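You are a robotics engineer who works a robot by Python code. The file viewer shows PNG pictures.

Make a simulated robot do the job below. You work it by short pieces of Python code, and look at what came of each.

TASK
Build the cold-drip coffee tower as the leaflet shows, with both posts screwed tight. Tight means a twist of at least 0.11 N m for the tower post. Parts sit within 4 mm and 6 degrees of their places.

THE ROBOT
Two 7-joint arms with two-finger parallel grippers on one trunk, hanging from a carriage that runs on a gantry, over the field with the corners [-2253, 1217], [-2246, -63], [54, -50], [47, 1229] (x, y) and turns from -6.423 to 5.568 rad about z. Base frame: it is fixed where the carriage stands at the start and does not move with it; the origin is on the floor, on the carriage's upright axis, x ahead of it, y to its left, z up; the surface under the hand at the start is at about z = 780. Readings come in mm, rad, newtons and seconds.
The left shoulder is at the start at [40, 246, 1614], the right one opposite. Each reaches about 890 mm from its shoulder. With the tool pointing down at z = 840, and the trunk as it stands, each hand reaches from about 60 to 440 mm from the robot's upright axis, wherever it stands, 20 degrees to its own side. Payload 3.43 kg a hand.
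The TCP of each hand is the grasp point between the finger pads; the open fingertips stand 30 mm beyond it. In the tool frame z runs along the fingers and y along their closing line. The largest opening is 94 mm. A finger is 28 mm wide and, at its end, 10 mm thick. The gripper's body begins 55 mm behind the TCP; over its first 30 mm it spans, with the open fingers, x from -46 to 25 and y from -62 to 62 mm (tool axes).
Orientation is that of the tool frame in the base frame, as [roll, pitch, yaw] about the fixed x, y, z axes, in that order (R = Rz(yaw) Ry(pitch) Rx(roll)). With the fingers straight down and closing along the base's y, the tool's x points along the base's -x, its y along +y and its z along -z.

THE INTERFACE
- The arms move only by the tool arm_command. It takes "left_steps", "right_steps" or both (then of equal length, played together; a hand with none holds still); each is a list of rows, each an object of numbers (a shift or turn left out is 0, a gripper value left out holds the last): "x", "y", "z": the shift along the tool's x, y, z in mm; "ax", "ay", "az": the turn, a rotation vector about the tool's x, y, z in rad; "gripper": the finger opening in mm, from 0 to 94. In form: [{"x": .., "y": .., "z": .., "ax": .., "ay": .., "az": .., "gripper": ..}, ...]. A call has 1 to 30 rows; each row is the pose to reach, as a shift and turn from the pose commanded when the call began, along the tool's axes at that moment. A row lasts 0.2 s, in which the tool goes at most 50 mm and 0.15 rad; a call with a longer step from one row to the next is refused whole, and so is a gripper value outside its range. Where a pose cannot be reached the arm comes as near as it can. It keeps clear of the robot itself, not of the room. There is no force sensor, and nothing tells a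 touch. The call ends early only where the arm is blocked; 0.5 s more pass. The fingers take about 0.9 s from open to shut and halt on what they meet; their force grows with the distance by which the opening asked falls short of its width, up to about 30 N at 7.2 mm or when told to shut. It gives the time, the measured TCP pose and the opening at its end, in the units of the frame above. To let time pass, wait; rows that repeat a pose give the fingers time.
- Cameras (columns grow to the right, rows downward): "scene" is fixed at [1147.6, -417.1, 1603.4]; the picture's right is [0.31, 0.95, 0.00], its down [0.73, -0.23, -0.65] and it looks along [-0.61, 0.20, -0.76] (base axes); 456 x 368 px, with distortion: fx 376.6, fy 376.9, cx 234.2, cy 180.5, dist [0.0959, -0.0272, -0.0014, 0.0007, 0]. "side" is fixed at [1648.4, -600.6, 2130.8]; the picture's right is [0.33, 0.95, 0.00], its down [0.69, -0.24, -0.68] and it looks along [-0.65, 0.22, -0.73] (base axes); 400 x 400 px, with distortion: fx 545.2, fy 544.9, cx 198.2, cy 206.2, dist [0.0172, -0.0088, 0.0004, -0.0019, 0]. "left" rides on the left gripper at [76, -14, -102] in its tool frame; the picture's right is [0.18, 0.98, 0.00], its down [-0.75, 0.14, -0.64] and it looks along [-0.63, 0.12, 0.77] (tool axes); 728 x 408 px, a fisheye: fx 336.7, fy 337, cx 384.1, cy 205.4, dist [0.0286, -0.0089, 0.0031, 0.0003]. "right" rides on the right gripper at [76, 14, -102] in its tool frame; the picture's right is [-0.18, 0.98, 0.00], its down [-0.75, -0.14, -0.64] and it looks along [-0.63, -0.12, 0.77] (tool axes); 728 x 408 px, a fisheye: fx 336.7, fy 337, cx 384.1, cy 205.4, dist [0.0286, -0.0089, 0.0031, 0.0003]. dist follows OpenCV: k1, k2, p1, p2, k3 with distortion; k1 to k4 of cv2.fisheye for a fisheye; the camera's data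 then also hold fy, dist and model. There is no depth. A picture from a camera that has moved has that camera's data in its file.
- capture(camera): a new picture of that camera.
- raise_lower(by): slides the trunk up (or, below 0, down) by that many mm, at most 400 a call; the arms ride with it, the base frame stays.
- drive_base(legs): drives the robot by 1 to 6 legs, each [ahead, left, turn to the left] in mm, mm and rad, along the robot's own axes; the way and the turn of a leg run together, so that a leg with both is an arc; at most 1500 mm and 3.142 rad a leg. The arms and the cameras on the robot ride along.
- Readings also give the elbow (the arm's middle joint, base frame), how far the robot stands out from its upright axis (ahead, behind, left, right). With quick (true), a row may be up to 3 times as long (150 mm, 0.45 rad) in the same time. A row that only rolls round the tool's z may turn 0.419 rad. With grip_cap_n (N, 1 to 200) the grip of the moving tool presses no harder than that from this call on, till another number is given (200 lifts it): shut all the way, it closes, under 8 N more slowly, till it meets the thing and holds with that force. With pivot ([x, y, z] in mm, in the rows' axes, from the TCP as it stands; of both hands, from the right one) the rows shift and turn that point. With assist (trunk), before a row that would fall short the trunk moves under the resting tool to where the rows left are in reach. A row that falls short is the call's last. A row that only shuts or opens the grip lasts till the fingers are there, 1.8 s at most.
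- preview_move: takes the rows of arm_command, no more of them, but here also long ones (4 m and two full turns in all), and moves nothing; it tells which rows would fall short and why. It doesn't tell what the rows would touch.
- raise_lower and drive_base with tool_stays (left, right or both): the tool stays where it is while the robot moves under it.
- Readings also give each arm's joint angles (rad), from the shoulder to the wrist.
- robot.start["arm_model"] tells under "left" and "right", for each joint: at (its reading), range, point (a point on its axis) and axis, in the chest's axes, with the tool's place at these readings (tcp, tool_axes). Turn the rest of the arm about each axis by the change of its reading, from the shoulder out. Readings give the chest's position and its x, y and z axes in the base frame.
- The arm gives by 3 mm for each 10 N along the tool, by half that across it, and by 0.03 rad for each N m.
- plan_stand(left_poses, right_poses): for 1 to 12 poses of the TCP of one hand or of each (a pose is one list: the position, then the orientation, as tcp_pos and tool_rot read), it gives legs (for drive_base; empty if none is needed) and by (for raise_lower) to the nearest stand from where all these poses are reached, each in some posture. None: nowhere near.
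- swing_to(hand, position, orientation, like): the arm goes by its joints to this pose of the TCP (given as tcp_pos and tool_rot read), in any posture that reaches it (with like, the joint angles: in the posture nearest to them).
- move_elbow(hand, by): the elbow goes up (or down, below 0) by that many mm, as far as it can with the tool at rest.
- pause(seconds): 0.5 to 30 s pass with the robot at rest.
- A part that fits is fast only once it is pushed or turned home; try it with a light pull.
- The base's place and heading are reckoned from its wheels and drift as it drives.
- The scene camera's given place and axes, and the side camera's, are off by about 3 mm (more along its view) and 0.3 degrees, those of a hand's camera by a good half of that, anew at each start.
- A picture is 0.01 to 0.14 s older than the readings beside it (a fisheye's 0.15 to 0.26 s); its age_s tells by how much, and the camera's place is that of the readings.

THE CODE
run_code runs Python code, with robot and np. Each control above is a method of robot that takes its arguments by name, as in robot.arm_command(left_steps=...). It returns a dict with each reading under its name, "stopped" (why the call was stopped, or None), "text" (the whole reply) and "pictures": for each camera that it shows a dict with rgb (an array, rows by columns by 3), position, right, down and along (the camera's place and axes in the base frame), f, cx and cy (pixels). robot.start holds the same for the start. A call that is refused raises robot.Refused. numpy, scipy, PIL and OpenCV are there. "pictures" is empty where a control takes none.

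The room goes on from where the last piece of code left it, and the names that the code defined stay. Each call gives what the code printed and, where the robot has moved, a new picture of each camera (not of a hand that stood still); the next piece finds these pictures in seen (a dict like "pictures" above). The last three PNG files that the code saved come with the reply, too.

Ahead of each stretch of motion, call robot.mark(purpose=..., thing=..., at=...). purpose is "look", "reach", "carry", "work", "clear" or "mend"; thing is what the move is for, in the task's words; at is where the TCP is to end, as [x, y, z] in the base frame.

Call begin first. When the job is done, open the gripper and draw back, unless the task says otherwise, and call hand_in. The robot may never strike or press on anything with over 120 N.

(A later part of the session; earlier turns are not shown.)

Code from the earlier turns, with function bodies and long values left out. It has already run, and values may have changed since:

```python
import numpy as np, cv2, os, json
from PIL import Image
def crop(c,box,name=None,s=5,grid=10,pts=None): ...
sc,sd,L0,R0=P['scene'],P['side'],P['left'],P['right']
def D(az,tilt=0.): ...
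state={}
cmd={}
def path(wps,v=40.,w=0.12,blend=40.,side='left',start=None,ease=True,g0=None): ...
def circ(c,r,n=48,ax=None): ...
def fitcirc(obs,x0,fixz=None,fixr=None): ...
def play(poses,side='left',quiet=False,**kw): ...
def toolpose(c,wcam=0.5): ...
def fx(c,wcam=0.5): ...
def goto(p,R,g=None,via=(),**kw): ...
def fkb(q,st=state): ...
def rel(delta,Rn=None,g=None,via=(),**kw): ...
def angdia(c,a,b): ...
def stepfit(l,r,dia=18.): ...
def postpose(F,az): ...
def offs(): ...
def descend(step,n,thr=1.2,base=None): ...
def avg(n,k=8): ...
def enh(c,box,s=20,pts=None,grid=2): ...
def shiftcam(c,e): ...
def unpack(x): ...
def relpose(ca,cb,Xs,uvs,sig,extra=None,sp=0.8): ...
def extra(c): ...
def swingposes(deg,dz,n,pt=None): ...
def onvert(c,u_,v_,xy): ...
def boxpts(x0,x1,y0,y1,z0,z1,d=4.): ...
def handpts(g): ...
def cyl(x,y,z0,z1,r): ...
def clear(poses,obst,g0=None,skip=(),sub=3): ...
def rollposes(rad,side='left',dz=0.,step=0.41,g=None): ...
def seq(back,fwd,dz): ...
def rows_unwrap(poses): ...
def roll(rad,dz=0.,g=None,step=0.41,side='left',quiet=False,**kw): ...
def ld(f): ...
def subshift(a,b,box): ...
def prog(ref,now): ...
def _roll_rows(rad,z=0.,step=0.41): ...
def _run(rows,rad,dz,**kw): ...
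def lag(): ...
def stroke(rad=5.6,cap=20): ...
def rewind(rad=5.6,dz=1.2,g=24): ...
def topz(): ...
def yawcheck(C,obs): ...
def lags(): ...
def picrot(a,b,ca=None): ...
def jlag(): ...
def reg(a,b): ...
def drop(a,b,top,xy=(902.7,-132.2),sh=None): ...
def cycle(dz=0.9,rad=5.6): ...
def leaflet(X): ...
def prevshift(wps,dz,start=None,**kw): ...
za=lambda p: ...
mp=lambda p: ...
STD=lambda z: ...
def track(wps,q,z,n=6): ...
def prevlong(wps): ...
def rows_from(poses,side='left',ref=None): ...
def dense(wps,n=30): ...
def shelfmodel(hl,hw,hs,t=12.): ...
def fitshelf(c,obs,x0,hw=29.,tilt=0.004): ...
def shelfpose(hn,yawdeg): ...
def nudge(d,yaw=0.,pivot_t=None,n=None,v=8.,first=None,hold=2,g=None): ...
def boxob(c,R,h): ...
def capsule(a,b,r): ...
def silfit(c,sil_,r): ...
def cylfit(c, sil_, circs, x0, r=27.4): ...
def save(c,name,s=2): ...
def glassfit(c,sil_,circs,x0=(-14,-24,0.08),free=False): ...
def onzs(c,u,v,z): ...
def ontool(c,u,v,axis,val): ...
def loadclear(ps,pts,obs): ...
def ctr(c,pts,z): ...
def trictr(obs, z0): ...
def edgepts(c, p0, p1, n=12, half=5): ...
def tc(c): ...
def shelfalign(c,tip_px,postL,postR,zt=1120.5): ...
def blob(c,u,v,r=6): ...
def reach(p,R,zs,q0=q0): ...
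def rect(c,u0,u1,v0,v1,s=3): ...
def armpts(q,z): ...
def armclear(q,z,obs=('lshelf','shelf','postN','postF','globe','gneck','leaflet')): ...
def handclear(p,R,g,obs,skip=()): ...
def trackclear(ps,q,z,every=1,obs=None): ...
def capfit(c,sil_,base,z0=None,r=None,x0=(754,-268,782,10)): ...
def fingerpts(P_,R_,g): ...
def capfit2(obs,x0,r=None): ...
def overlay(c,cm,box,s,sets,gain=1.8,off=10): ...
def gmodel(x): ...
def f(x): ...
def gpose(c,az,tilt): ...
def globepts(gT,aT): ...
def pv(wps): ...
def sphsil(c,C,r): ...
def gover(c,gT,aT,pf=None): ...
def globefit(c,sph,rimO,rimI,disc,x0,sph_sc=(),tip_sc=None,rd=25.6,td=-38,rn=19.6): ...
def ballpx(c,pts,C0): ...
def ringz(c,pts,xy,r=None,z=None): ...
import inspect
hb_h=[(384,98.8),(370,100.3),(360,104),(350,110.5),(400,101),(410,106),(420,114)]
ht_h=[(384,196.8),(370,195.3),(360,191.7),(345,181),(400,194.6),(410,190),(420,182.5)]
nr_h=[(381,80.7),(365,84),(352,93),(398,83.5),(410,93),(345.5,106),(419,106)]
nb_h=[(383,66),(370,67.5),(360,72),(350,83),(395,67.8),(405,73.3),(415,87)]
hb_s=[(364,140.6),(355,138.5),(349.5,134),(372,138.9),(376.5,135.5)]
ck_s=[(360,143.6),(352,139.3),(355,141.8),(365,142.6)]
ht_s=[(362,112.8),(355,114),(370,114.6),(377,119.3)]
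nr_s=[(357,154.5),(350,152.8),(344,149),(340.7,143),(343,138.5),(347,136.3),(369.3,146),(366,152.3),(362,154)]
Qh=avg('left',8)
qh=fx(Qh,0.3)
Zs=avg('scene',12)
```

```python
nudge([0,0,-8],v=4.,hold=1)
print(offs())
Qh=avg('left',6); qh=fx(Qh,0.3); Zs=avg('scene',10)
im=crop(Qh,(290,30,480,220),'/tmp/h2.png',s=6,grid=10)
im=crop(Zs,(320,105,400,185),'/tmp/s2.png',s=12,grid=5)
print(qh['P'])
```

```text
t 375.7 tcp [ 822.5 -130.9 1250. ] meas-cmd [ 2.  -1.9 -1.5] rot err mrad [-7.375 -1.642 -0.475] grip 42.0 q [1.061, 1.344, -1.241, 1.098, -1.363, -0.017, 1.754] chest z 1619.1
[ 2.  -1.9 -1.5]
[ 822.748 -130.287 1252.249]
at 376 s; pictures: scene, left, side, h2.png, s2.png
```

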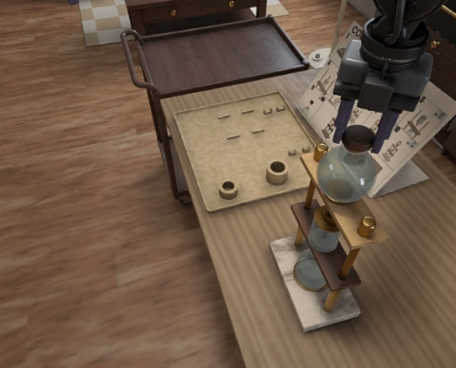

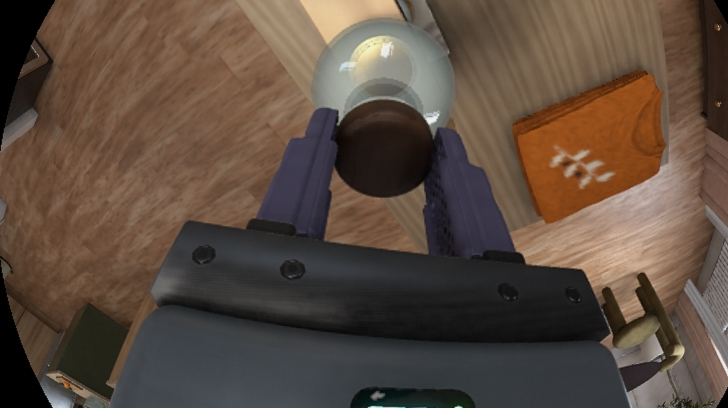

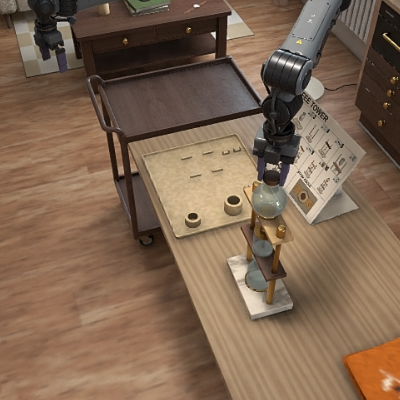

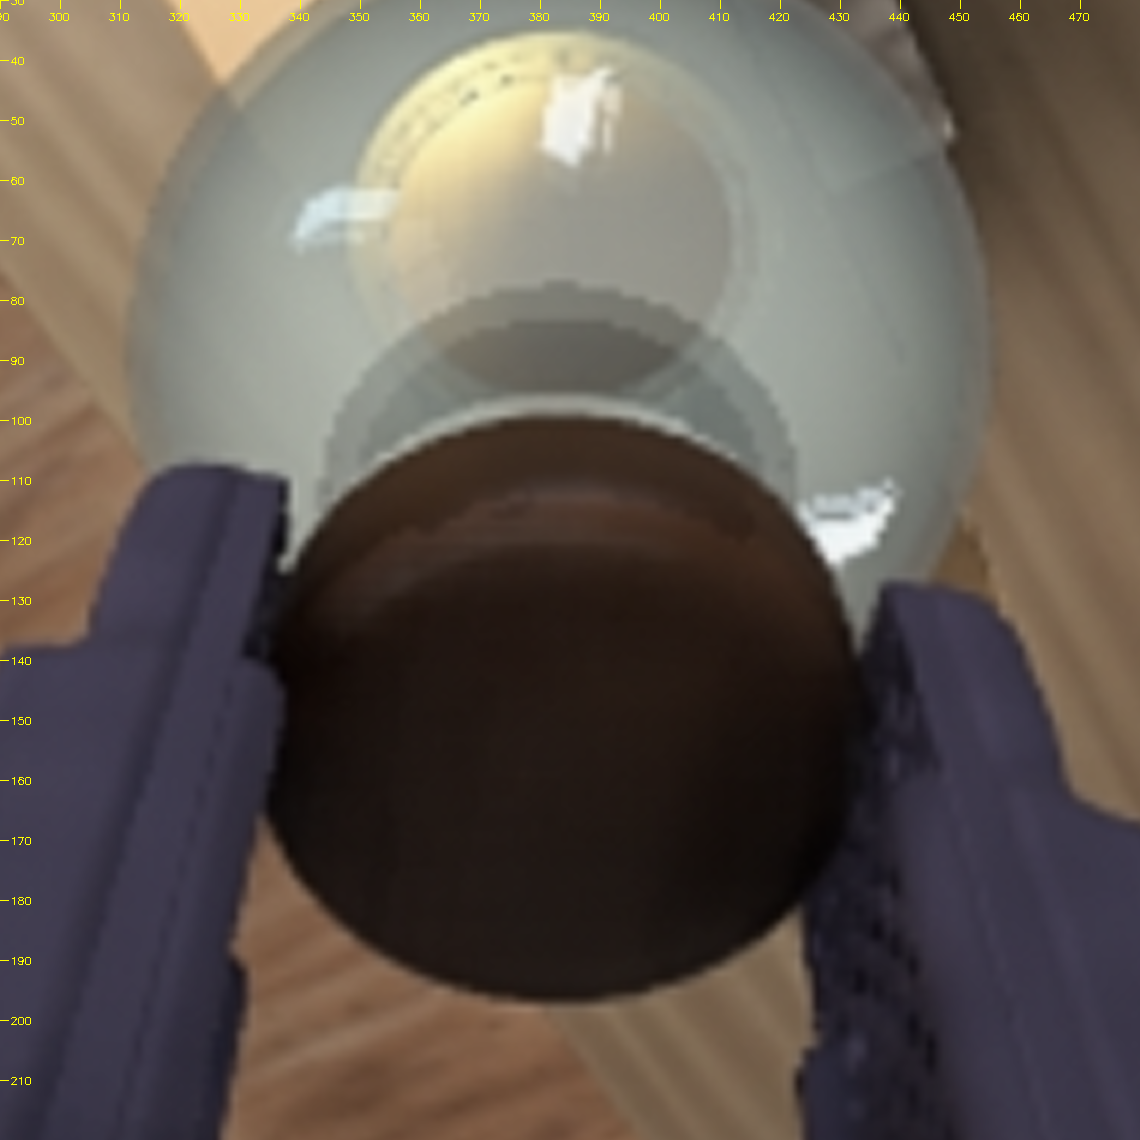

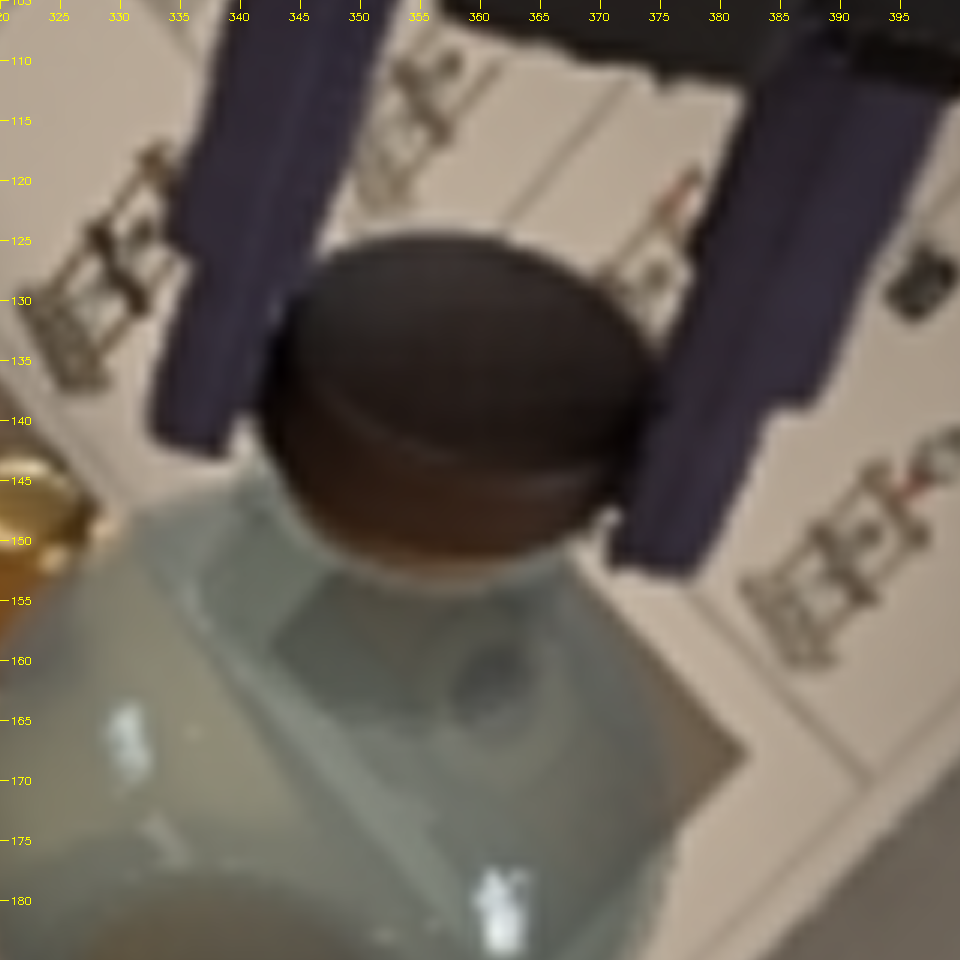

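```python
robot.mark(purpose='work',thing='stopper',at=[822.5,-130,1244])
Zs0=Zs
p,R=cmd['left']; play([(p+[0,0,-3],R,None),(p+[0,0,-6],R,None)])
hit=descend(2.0,4,thr=2.0,base=0.)
print(hit)
Qh=avg('left',6); qh=fx(Qh,0.3); Zs=avg('scene',10)
im=crop(Qh,(290,30,480,220),'/tmp/h2.png',s=6,grid=10)
im=crop(Zs,(320,105,400,185),'/tmp/s2.png',s=12,grid=5)
print(qh['P'],cmd['left'][0])
```

```text
t 376.4 tcp [ 821.7 -130.7 1246.5] meas-cmd [ 1.2 -1.7  1. ] rot err mrad [-7.375 -1.642 -0.475] grip 42.0 q [1.051, 1.339, -1.244, 1.093, -1.353, -0.016, 1.754] chest z 1619.1
z 1244.5 off [ 2.3 -1.3  1. ] rot [-7.374 -1.65   1.525]
z 1244.3 off [ 2.2 -1.2  2.8] rot [-6.358 -5.11   1.533]
True
[ 822.662 -129.672 1245.943] [ 820.5 -129.  1241.5]
at 377 s; pictures: scene, left, side, h2.png, s2.png
```

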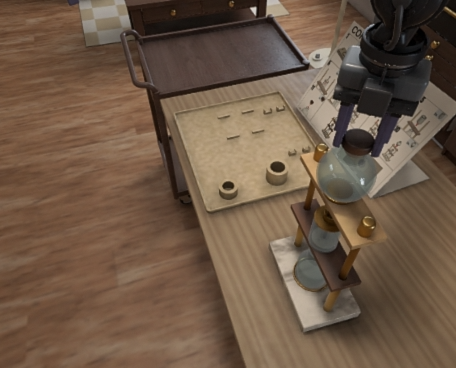

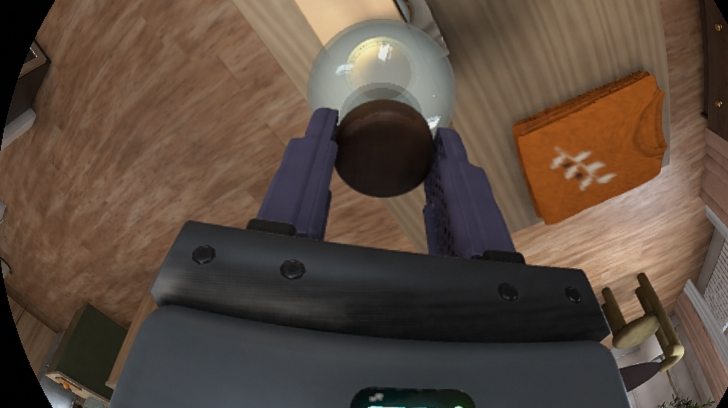

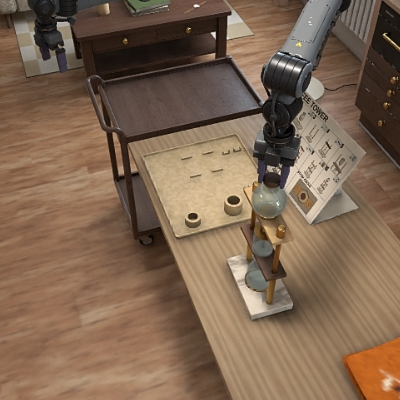

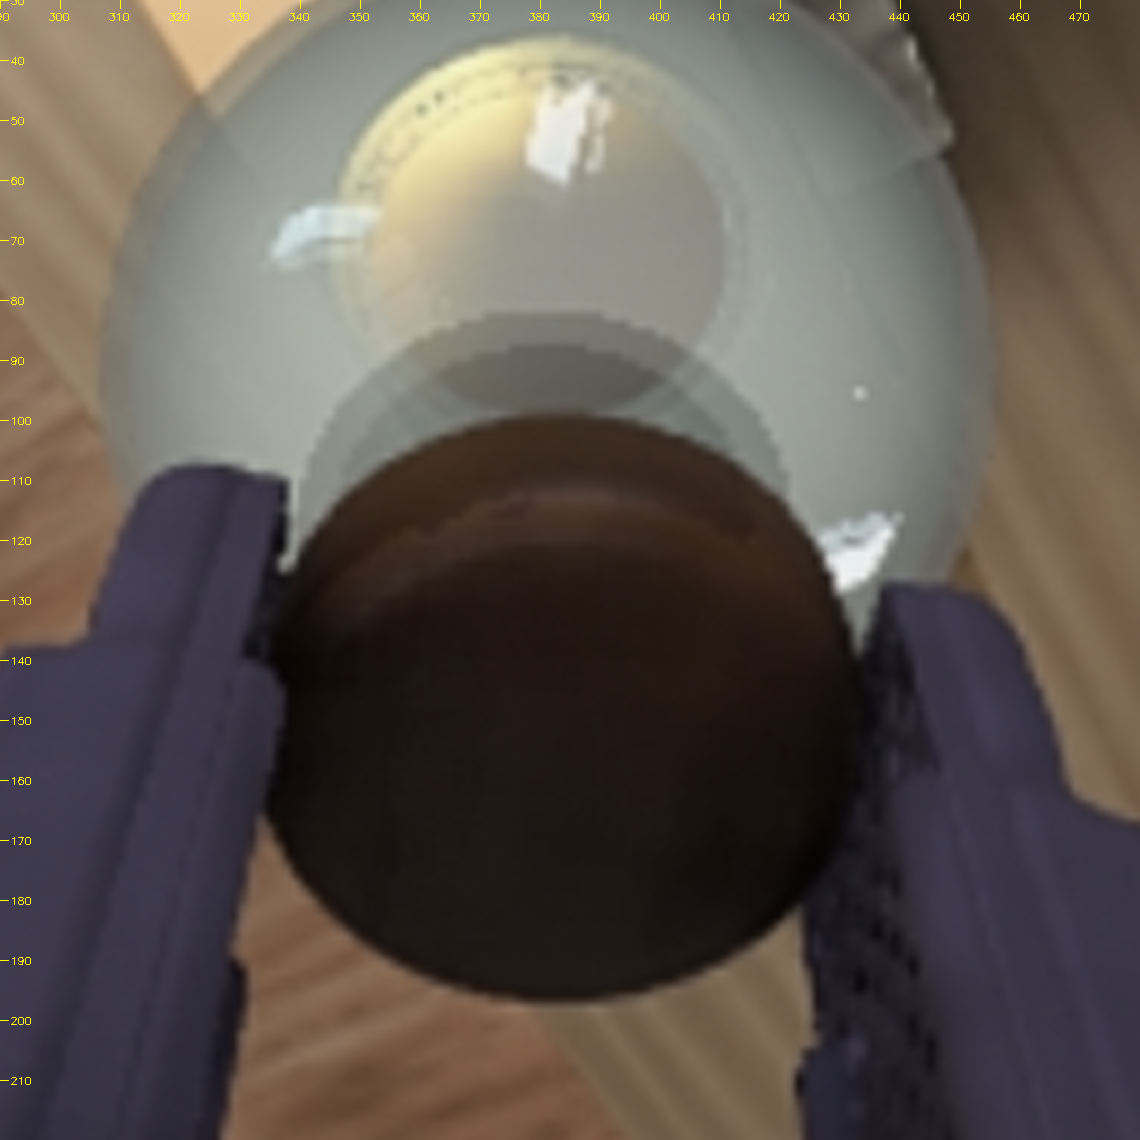

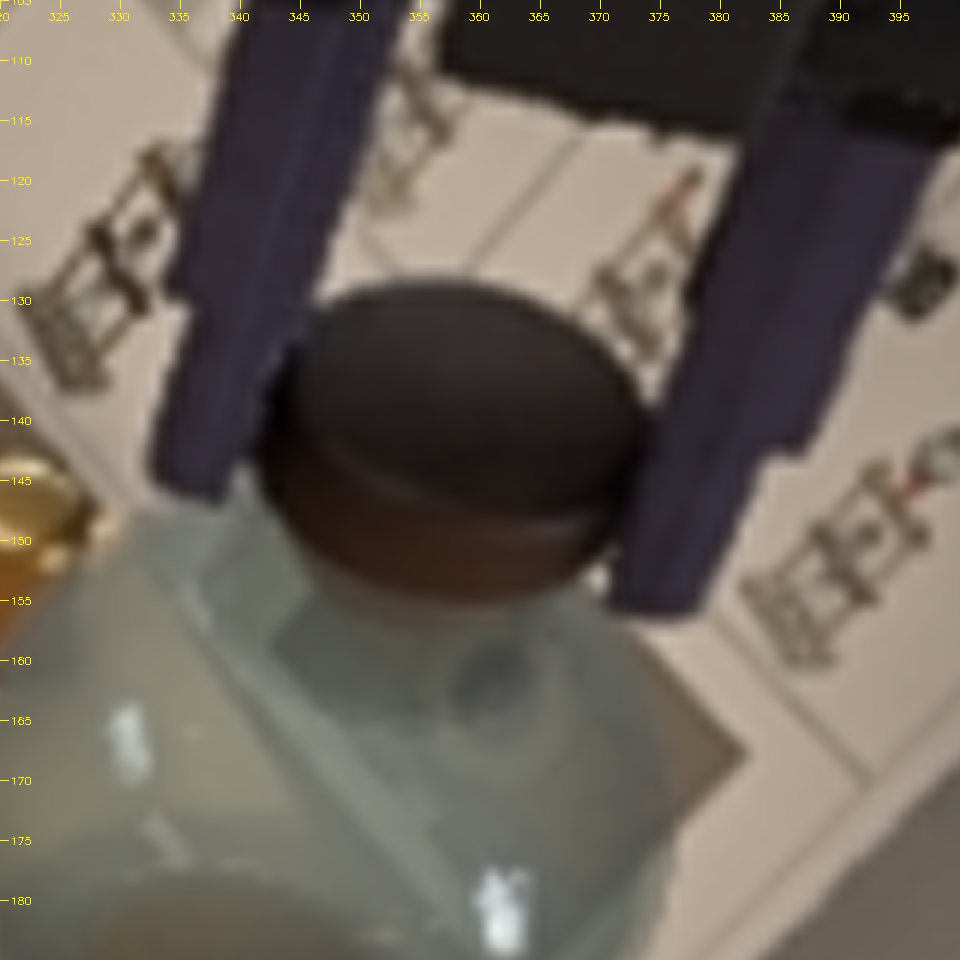

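```python
Zs1=Zs; Qh1=Qh
nudge([0,0,-3],v=3.,hold=1)
Qh=avg('left',6); qh=fx(Qh,0.3); Zs=avg('scene',10)
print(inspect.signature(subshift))
im=np.hstack([crop(Zs1,(320,115,390,185),None,s=9,grid=5),crop(Zs,(320,115,390,185),None,s=9,grid=5)])
Image.fromarray(im).save('/tmp/s2.png')
im=np.hstack([crop(Qh1,(290,10,480,220),None,s=3.5,grid=10),crop(Qh,(290,10,480,220),None,s=3.5,grid=10)])
Image.fromarray(im).save('/tmp/h2.png')
print(qh['P'],cmd['left'][0])
```

```text
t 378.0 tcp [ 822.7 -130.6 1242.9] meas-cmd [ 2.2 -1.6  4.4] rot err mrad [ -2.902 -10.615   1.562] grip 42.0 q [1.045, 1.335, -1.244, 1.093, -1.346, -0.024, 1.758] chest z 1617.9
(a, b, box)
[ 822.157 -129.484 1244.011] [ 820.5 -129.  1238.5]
at 378 s; pictures: scene, side, s2.png, h2.png
```

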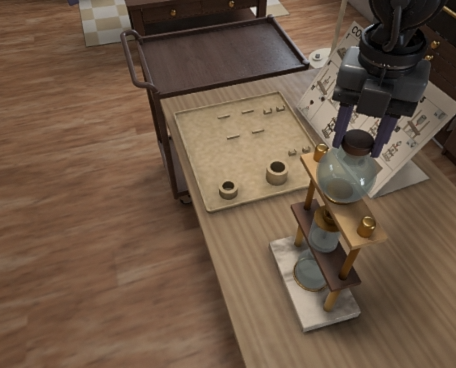

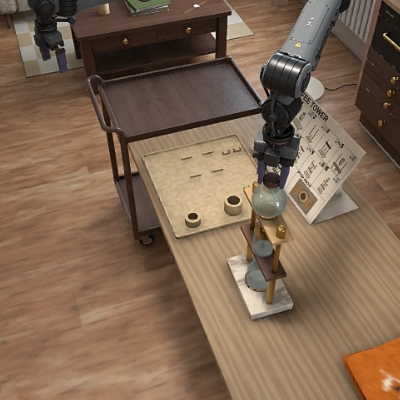

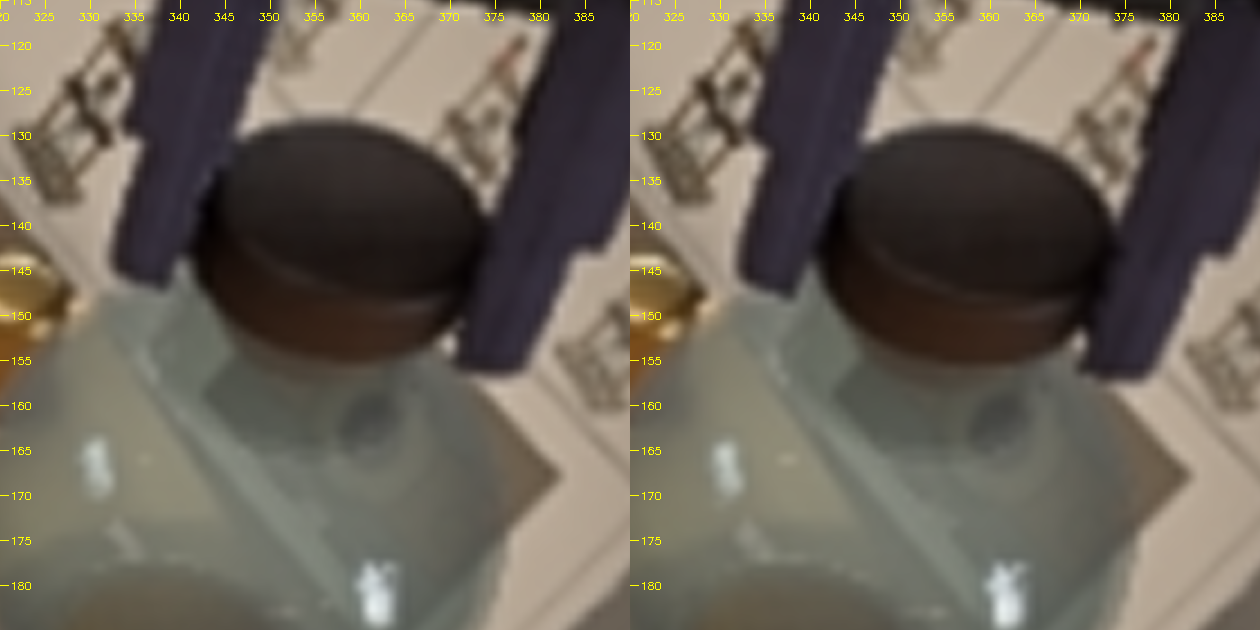

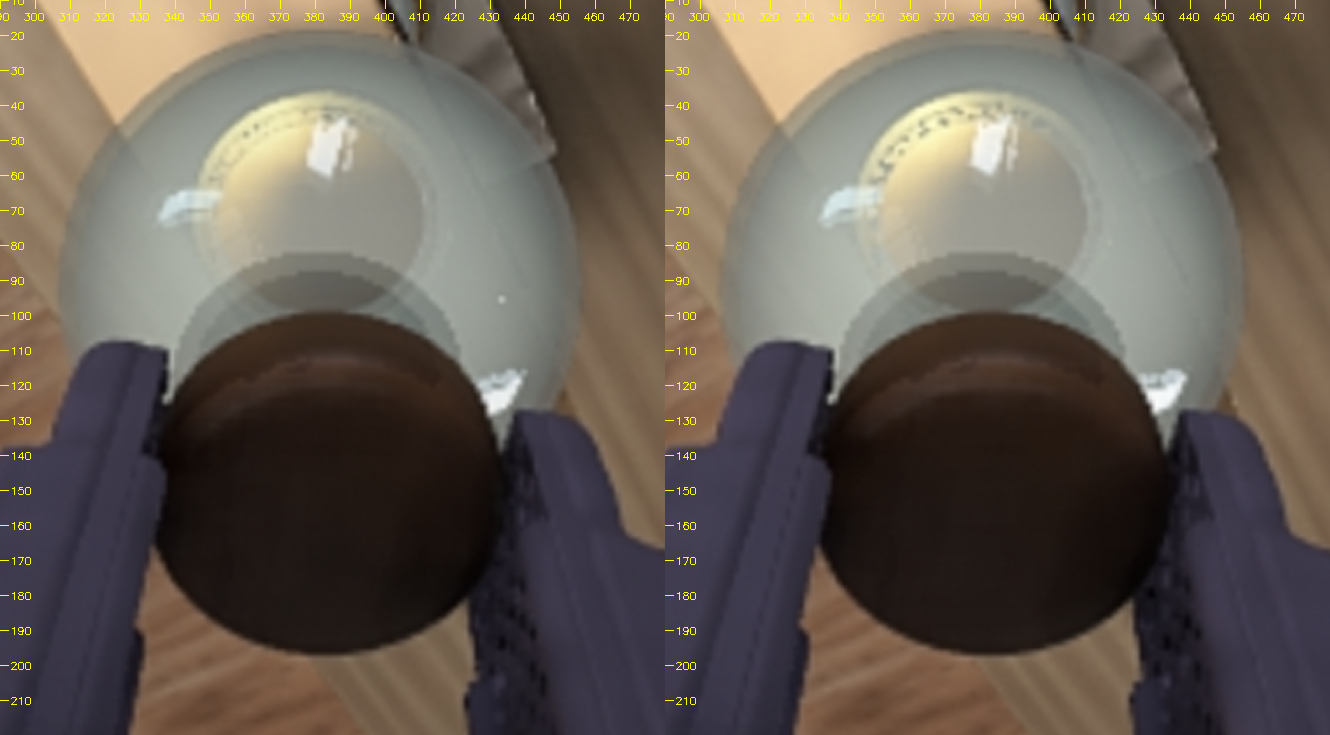

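```python
p,R=cmd['left']
for tl in (0,10,20):
    w=[([820.5,-129,1245],R),([820.5,-129,1272],R),([790,-108,1285],D(140,tl/3)),([670,-40,1270],D(140,tl))]
    print(tl,pv(w))
print({k:state[k] for k in state if 'elbow' in k or 'chest' in k or 'base' in k})
```

```text
0 every row is in reach
10 every row is in reach
20 left hand would fall short: row 4 (row 4: joint 3, 5 at its end (1 is at the shoulder); short by 56.0 mm and 0.087 rad; another posture of the arm reaches the last pose; 
{'left_elbow': [623.8, 63.3, 1575.8], 'right_elbow': [-159.9, -183.8, 1280.4], 'chest position': [48.7, -43.2, 1617.9], 'chest axes': [[0.4106, -0.9118, 0.0004], [0.9118, 0.4106, 0.0008], [-0.0009, 0.0, 1.0]]}
at 378 s; pictures: scene, side
```

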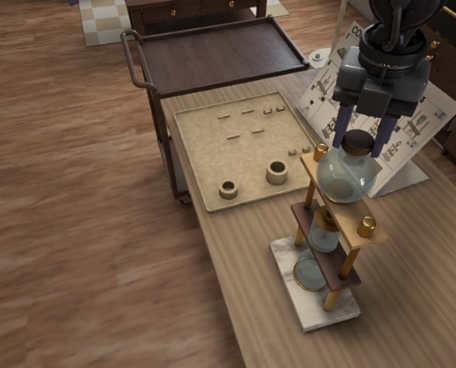

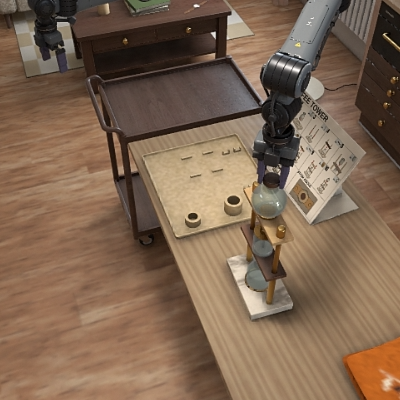

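```python
p,R=cmd['left']
end=np.array([665,-45,1275.])
p1=np.array([820.5,-129,1244.5])
w=[([820.5,-129,1274],R,None),([790,-110,1286],D(140,-3),None),(end,D(140,-15),None)]
ps=path(w,v=30.,w=0.1,blend=20.,start=(p1,R))
print(len(ps),np.round([x[0] for x in ps],0).tolist())
t=robot.preview_move(left_steps=rows_from([(p1,R,None)]+ps))['text']; print(t[:200])
if 'every row' in t:
    robot.mark(purpose='clear',thing='stopper',at=end.tolist())
    play([(p1,R,None),(p1,R,66)])
    if state['left_gripper'] if 'left_gripper' in state else True:
        pass
    print({k:v for k,v in state.items() if 'left' in k and ('open' in k or 'grip' in k)})
    g=[v for k,v in state.items() if 'left' in k and ('open' in k or 'grip' in k)][0]
    if g>58: play(ps+[ps[-1]])
```

```text
9 [[820.0, -129.0, 1256.0], [814.0, -125.0, 1273.0], [794.0, -113.0, 1283.0], [770.0, -99.0, 1284.0], [745.0, -87.0, 1282.0], [720.0, -74.0, 1280.0], [696.0, -61.0, 1278.0], [675.0, -50.0, 1276.0], [665.0, -45.0, 1275.0]]
every row is in reach
t 378.8 tcp [ 821.6 -130.2 1244.8] meas-cmd [ 1.1 -1.2  0.3] rot err mrad [ -2.902 -10.615   1.562] grip 66.2 q [1.045, 1.337, -1.243, 1.096, -1.346, -0.026, 1.759] chest z 1618.2
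{'left_gripper_width': 66.2}
t 381.0 tcp [ 666.4  -46.4 1275. ] meas-cmd [ 1.4 -1.4  0. ] rot err mrad [-2.614 -8.511  1.483] grip 66.2 q [0.927, 1.986, -1.468, 2.169, -0.805, -0.222, 2.169] chest z 1616.2
at 381 s; pictures: scene, left, side
```

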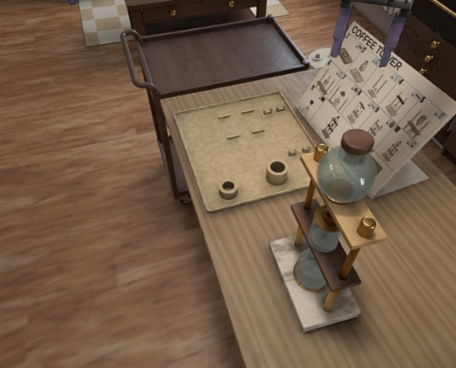

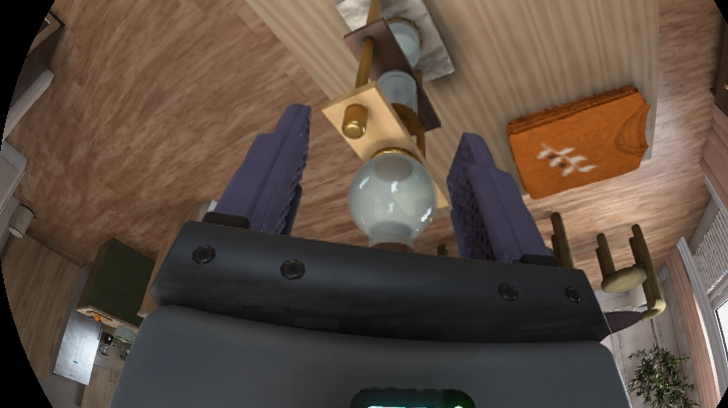

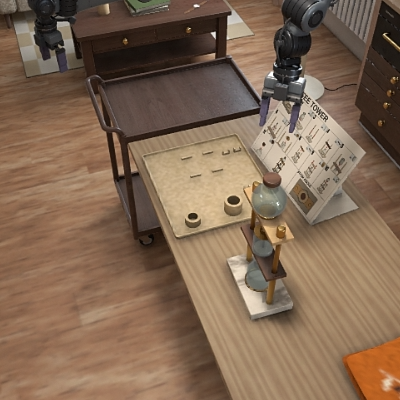

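```python
Fh=avg('left',10); Fs=avg('scene',16); Fd=avg('side',16)
a=crop(Fs,(255,115,405,340),None,s=5,grid=0)
b=crop(Fd,(215,162,315,325),None,s=1125/163,grid=0)
Image.fromarray(np.clip(np.hstack([a[:1124],b[:1124]]).astype(float)*1.25,0,255).astype(np.uint8)).save('/tmp/f1.png')
h=crop(Fh,(300,0,480,260),None,s=5,grid=0)[::-1,::-1]
Image.fromarray(np.clip(h.astype(float)*1.15,0,255).astype(np.uint8)).save('/tmp/f2.png')
st=robot.start['pictures']
Image.fromarray(cv2.resize(np.hstack([st['side']['rgb'],Fd['rgb']]),None,fx=2,fy=2,interpolation=cv2.INTER_CUBIC)).save('/tmp/f3.png')
```

```text
at 381 s; pictures: f1.png, f2.png, f3.png
```

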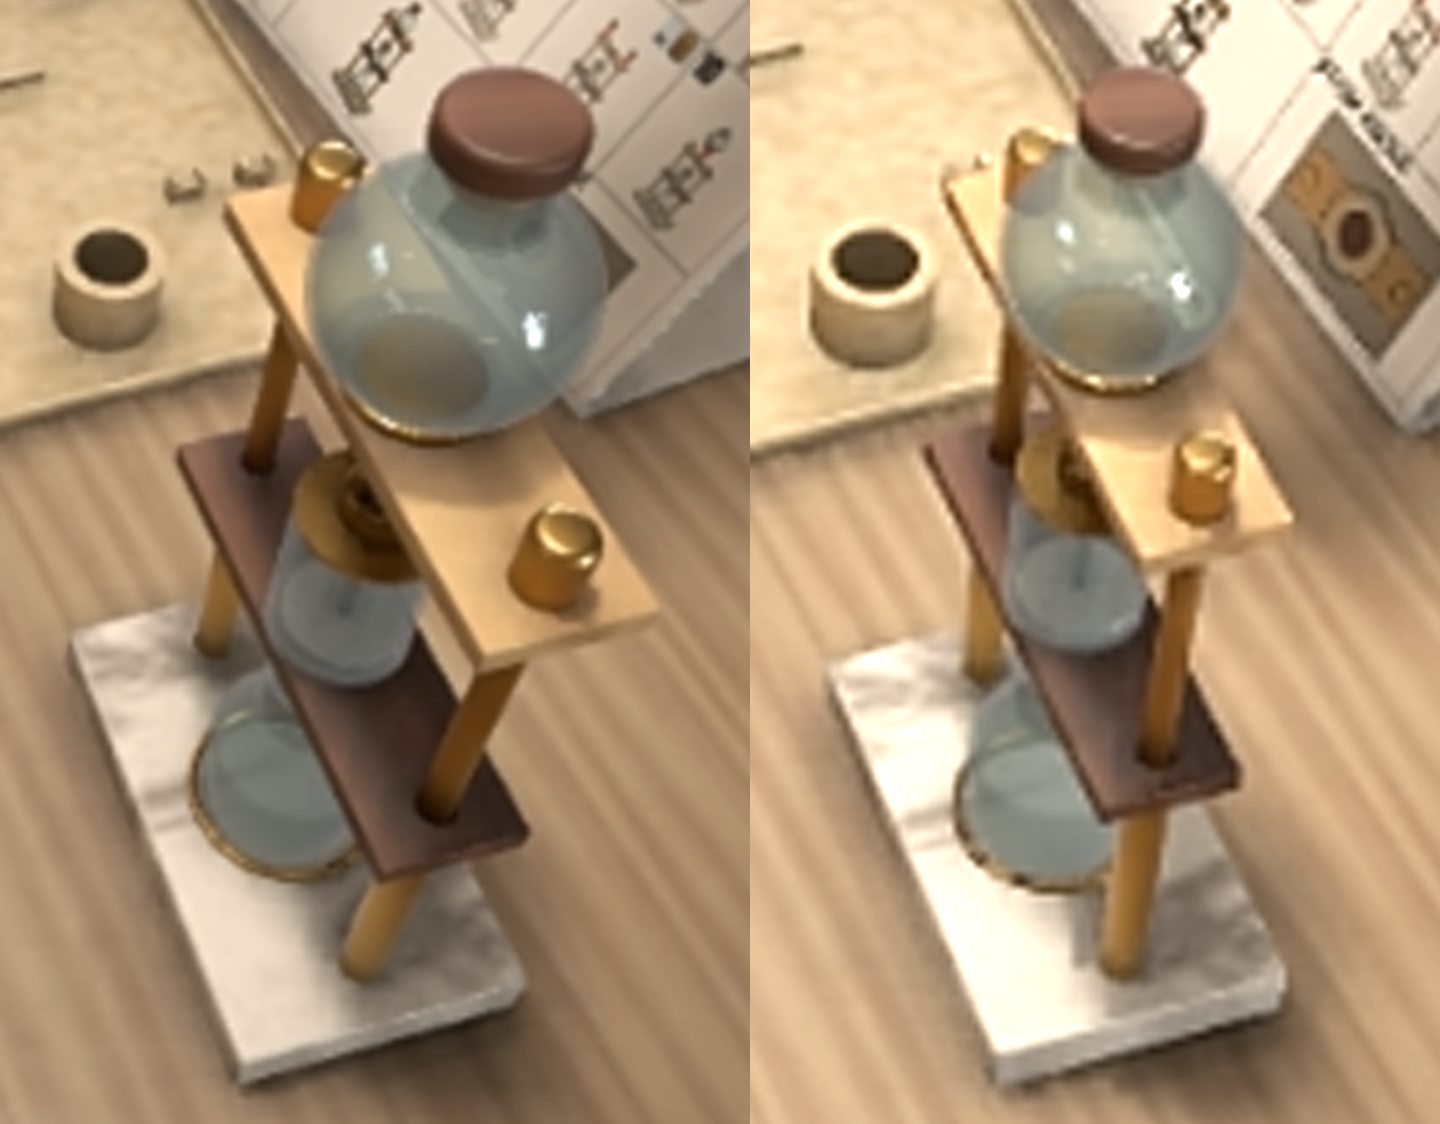

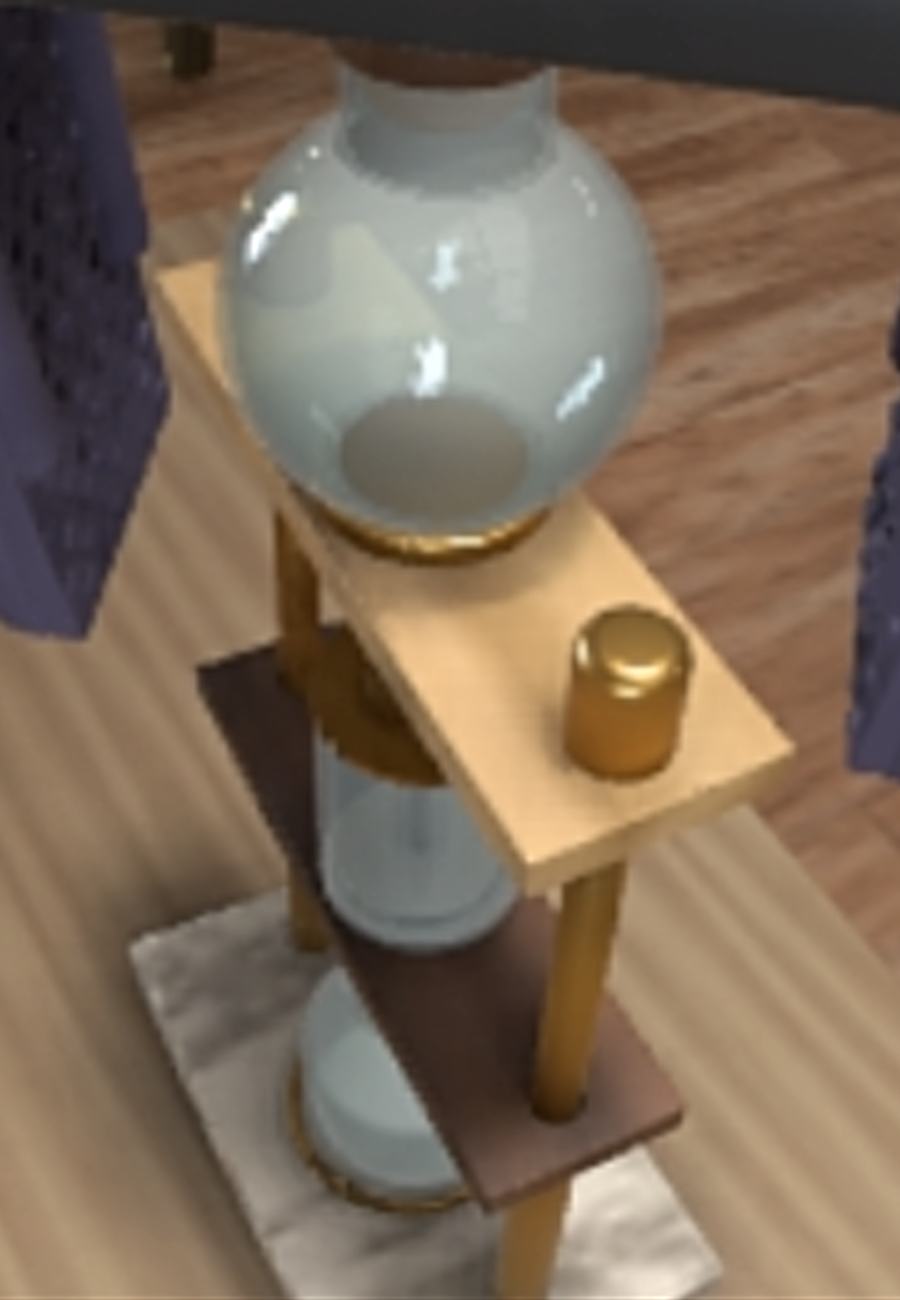

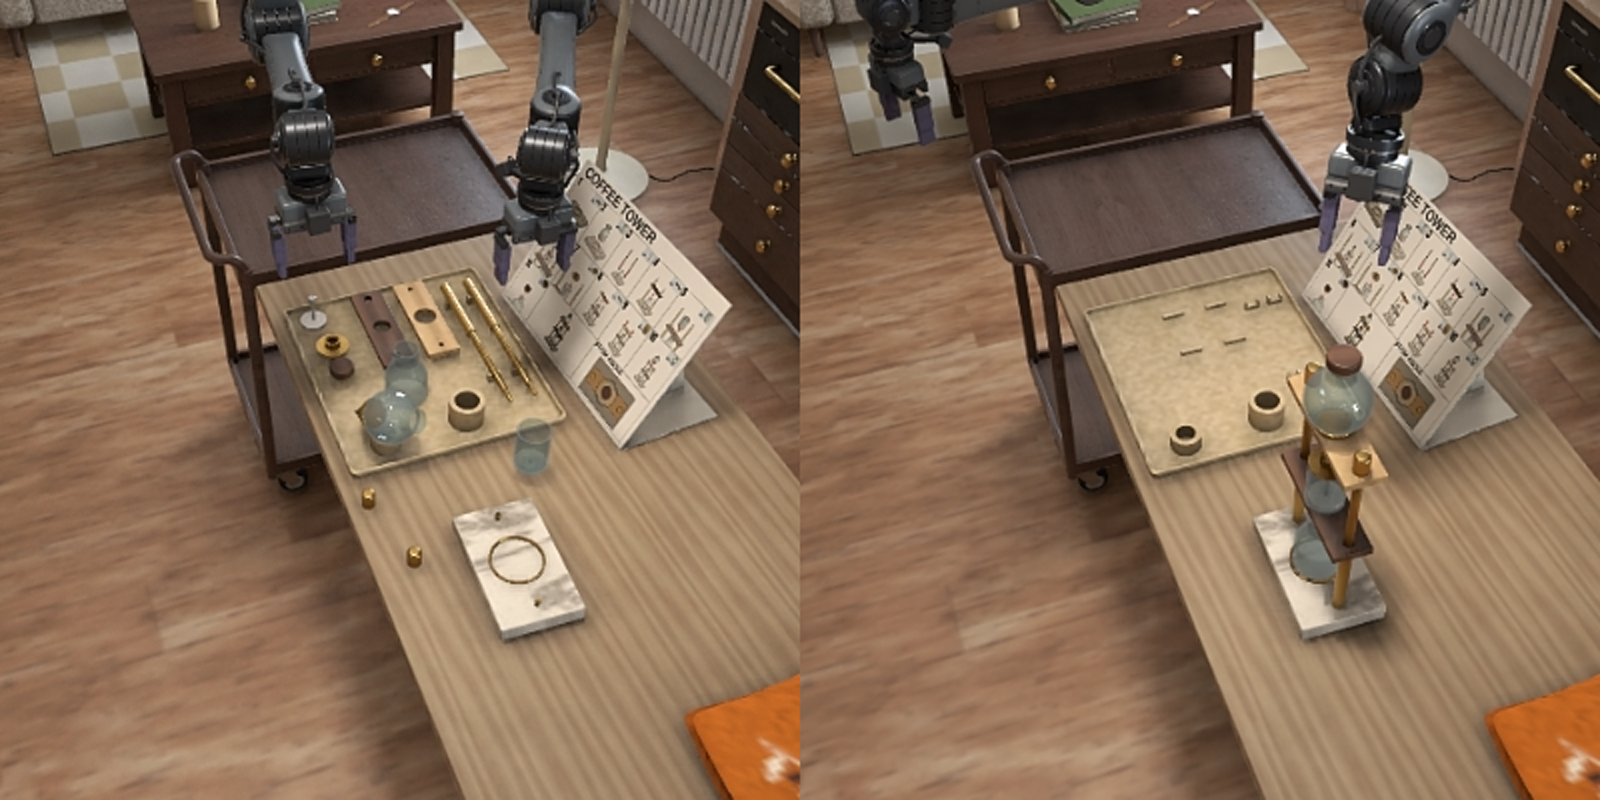

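```python
import glob,os
fs=sorted(glob.glob('/tmp/*.png')+glob.glob('*.png'),key=os.path.getmtime)
print([(f,Image.open(f).size) for f in fs][:80])
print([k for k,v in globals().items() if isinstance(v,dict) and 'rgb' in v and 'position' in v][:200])
fh=fx(Fh,0.3)
# model overlay
ctrs=np.array([822.8,-128.8])
sets=[(circ([*ctrs,1214],21.3),(255,0,0),1),(circ([*ctrs,1228],20),(255,0,0),1),(circ([743,-126.5,1106],11),(0,255,0),1),(circ([904,-131.5,1106],11),(0,255,0),1),(circ([*ctrs,1106],25),(0,255,255),1)]
a=overlay(Fs,sc,(290,115,400,260),7,sets,gain=1.3,off=0)
b=overlay(Fh,fh,(320,80,450,260),1015/180,sets,gain=1.2,off=0)
n=min(len(a),len(b)); Image.fromarray(np.hstack([a[:n],b[:n]])).save('/tmp/f4.png')
print(state['left_gripper_width'],state['right_gripper_width'],state['right_tcp_pos'])
```

```text
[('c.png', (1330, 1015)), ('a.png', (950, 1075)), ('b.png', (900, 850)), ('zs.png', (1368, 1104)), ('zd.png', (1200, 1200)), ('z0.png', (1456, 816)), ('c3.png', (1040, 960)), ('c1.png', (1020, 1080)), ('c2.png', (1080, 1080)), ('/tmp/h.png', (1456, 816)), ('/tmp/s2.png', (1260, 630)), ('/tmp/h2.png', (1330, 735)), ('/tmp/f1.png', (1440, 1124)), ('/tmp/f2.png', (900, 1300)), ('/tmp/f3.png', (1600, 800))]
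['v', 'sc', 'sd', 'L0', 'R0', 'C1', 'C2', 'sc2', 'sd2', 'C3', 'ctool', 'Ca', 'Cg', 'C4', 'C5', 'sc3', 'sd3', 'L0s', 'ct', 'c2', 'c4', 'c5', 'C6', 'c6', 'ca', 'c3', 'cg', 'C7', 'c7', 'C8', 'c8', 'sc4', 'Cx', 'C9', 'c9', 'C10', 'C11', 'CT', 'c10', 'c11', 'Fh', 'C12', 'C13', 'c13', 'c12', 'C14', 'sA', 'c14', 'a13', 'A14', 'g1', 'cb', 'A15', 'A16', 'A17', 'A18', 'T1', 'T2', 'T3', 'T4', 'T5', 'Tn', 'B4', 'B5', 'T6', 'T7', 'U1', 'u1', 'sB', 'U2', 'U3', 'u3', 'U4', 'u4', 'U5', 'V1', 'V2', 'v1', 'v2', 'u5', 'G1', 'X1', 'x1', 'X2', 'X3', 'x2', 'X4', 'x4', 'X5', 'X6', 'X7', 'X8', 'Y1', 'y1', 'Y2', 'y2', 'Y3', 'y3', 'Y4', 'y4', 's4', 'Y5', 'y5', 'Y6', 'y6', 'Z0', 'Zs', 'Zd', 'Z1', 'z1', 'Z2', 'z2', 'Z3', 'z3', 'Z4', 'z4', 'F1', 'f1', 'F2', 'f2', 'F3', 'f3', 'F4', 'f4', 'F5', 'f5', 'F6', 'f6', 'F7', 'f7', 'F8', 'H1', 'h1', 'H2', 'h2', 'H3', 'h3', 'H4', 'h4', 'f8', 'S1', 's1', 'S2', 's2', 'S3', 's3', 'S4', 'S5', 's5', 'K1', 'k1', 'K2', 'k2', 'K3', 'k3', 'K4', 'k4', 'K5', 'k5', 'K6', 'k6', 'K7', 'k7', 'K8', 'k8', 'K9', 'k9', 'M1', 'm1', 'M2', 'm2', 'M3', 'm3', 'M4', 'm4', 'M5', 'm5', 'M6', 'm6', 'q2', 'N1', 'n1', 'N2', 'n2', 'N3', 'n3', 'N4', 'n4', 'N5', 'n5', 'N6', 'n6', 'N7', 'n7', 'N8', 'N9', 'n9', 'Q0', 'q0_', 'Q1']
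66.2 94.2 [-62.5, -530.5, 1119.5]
at 381 s; pictures: f4.png
```

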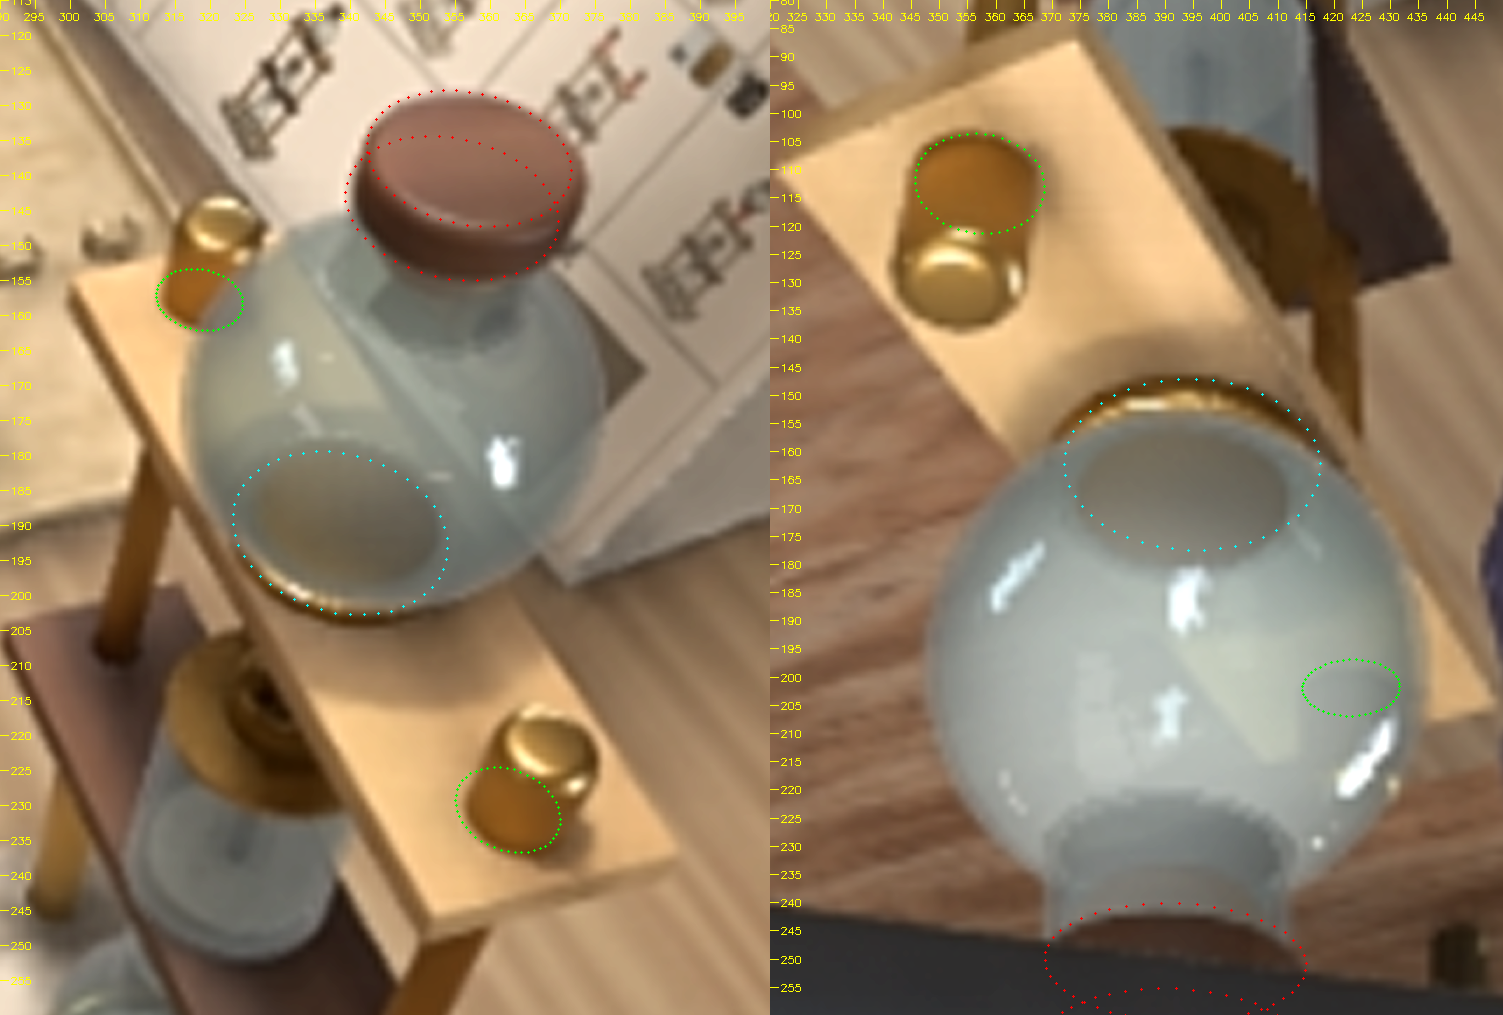

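```python
names=['C1','C2','C3','C4','C5','Ca']
ims=[np.clip(globals()[n]['rgb'],0,255).astype(np.uint8) for n in names]
print([i.shape for i in ims])
Image.fromarray(np.vstack([np.hstack(ims[i:i+2]) for i in (0,2,4)])).save('/tmp/l1.png')
Image.fromarray(np.clip(crop(Fs,(295,15,456,200),None,s=7,grid=0).astype(float)*1.3,0,255).astype(np.uint8)).save('/tmp/l2.png')
```

```text
[(408, 728, 3), (408, 728, 3), (408, 728, 3), (408, 728, 3), (408, 728, 3), (408, 728, 3)]
at 381 s; pictures: l1.png, l2.png
```

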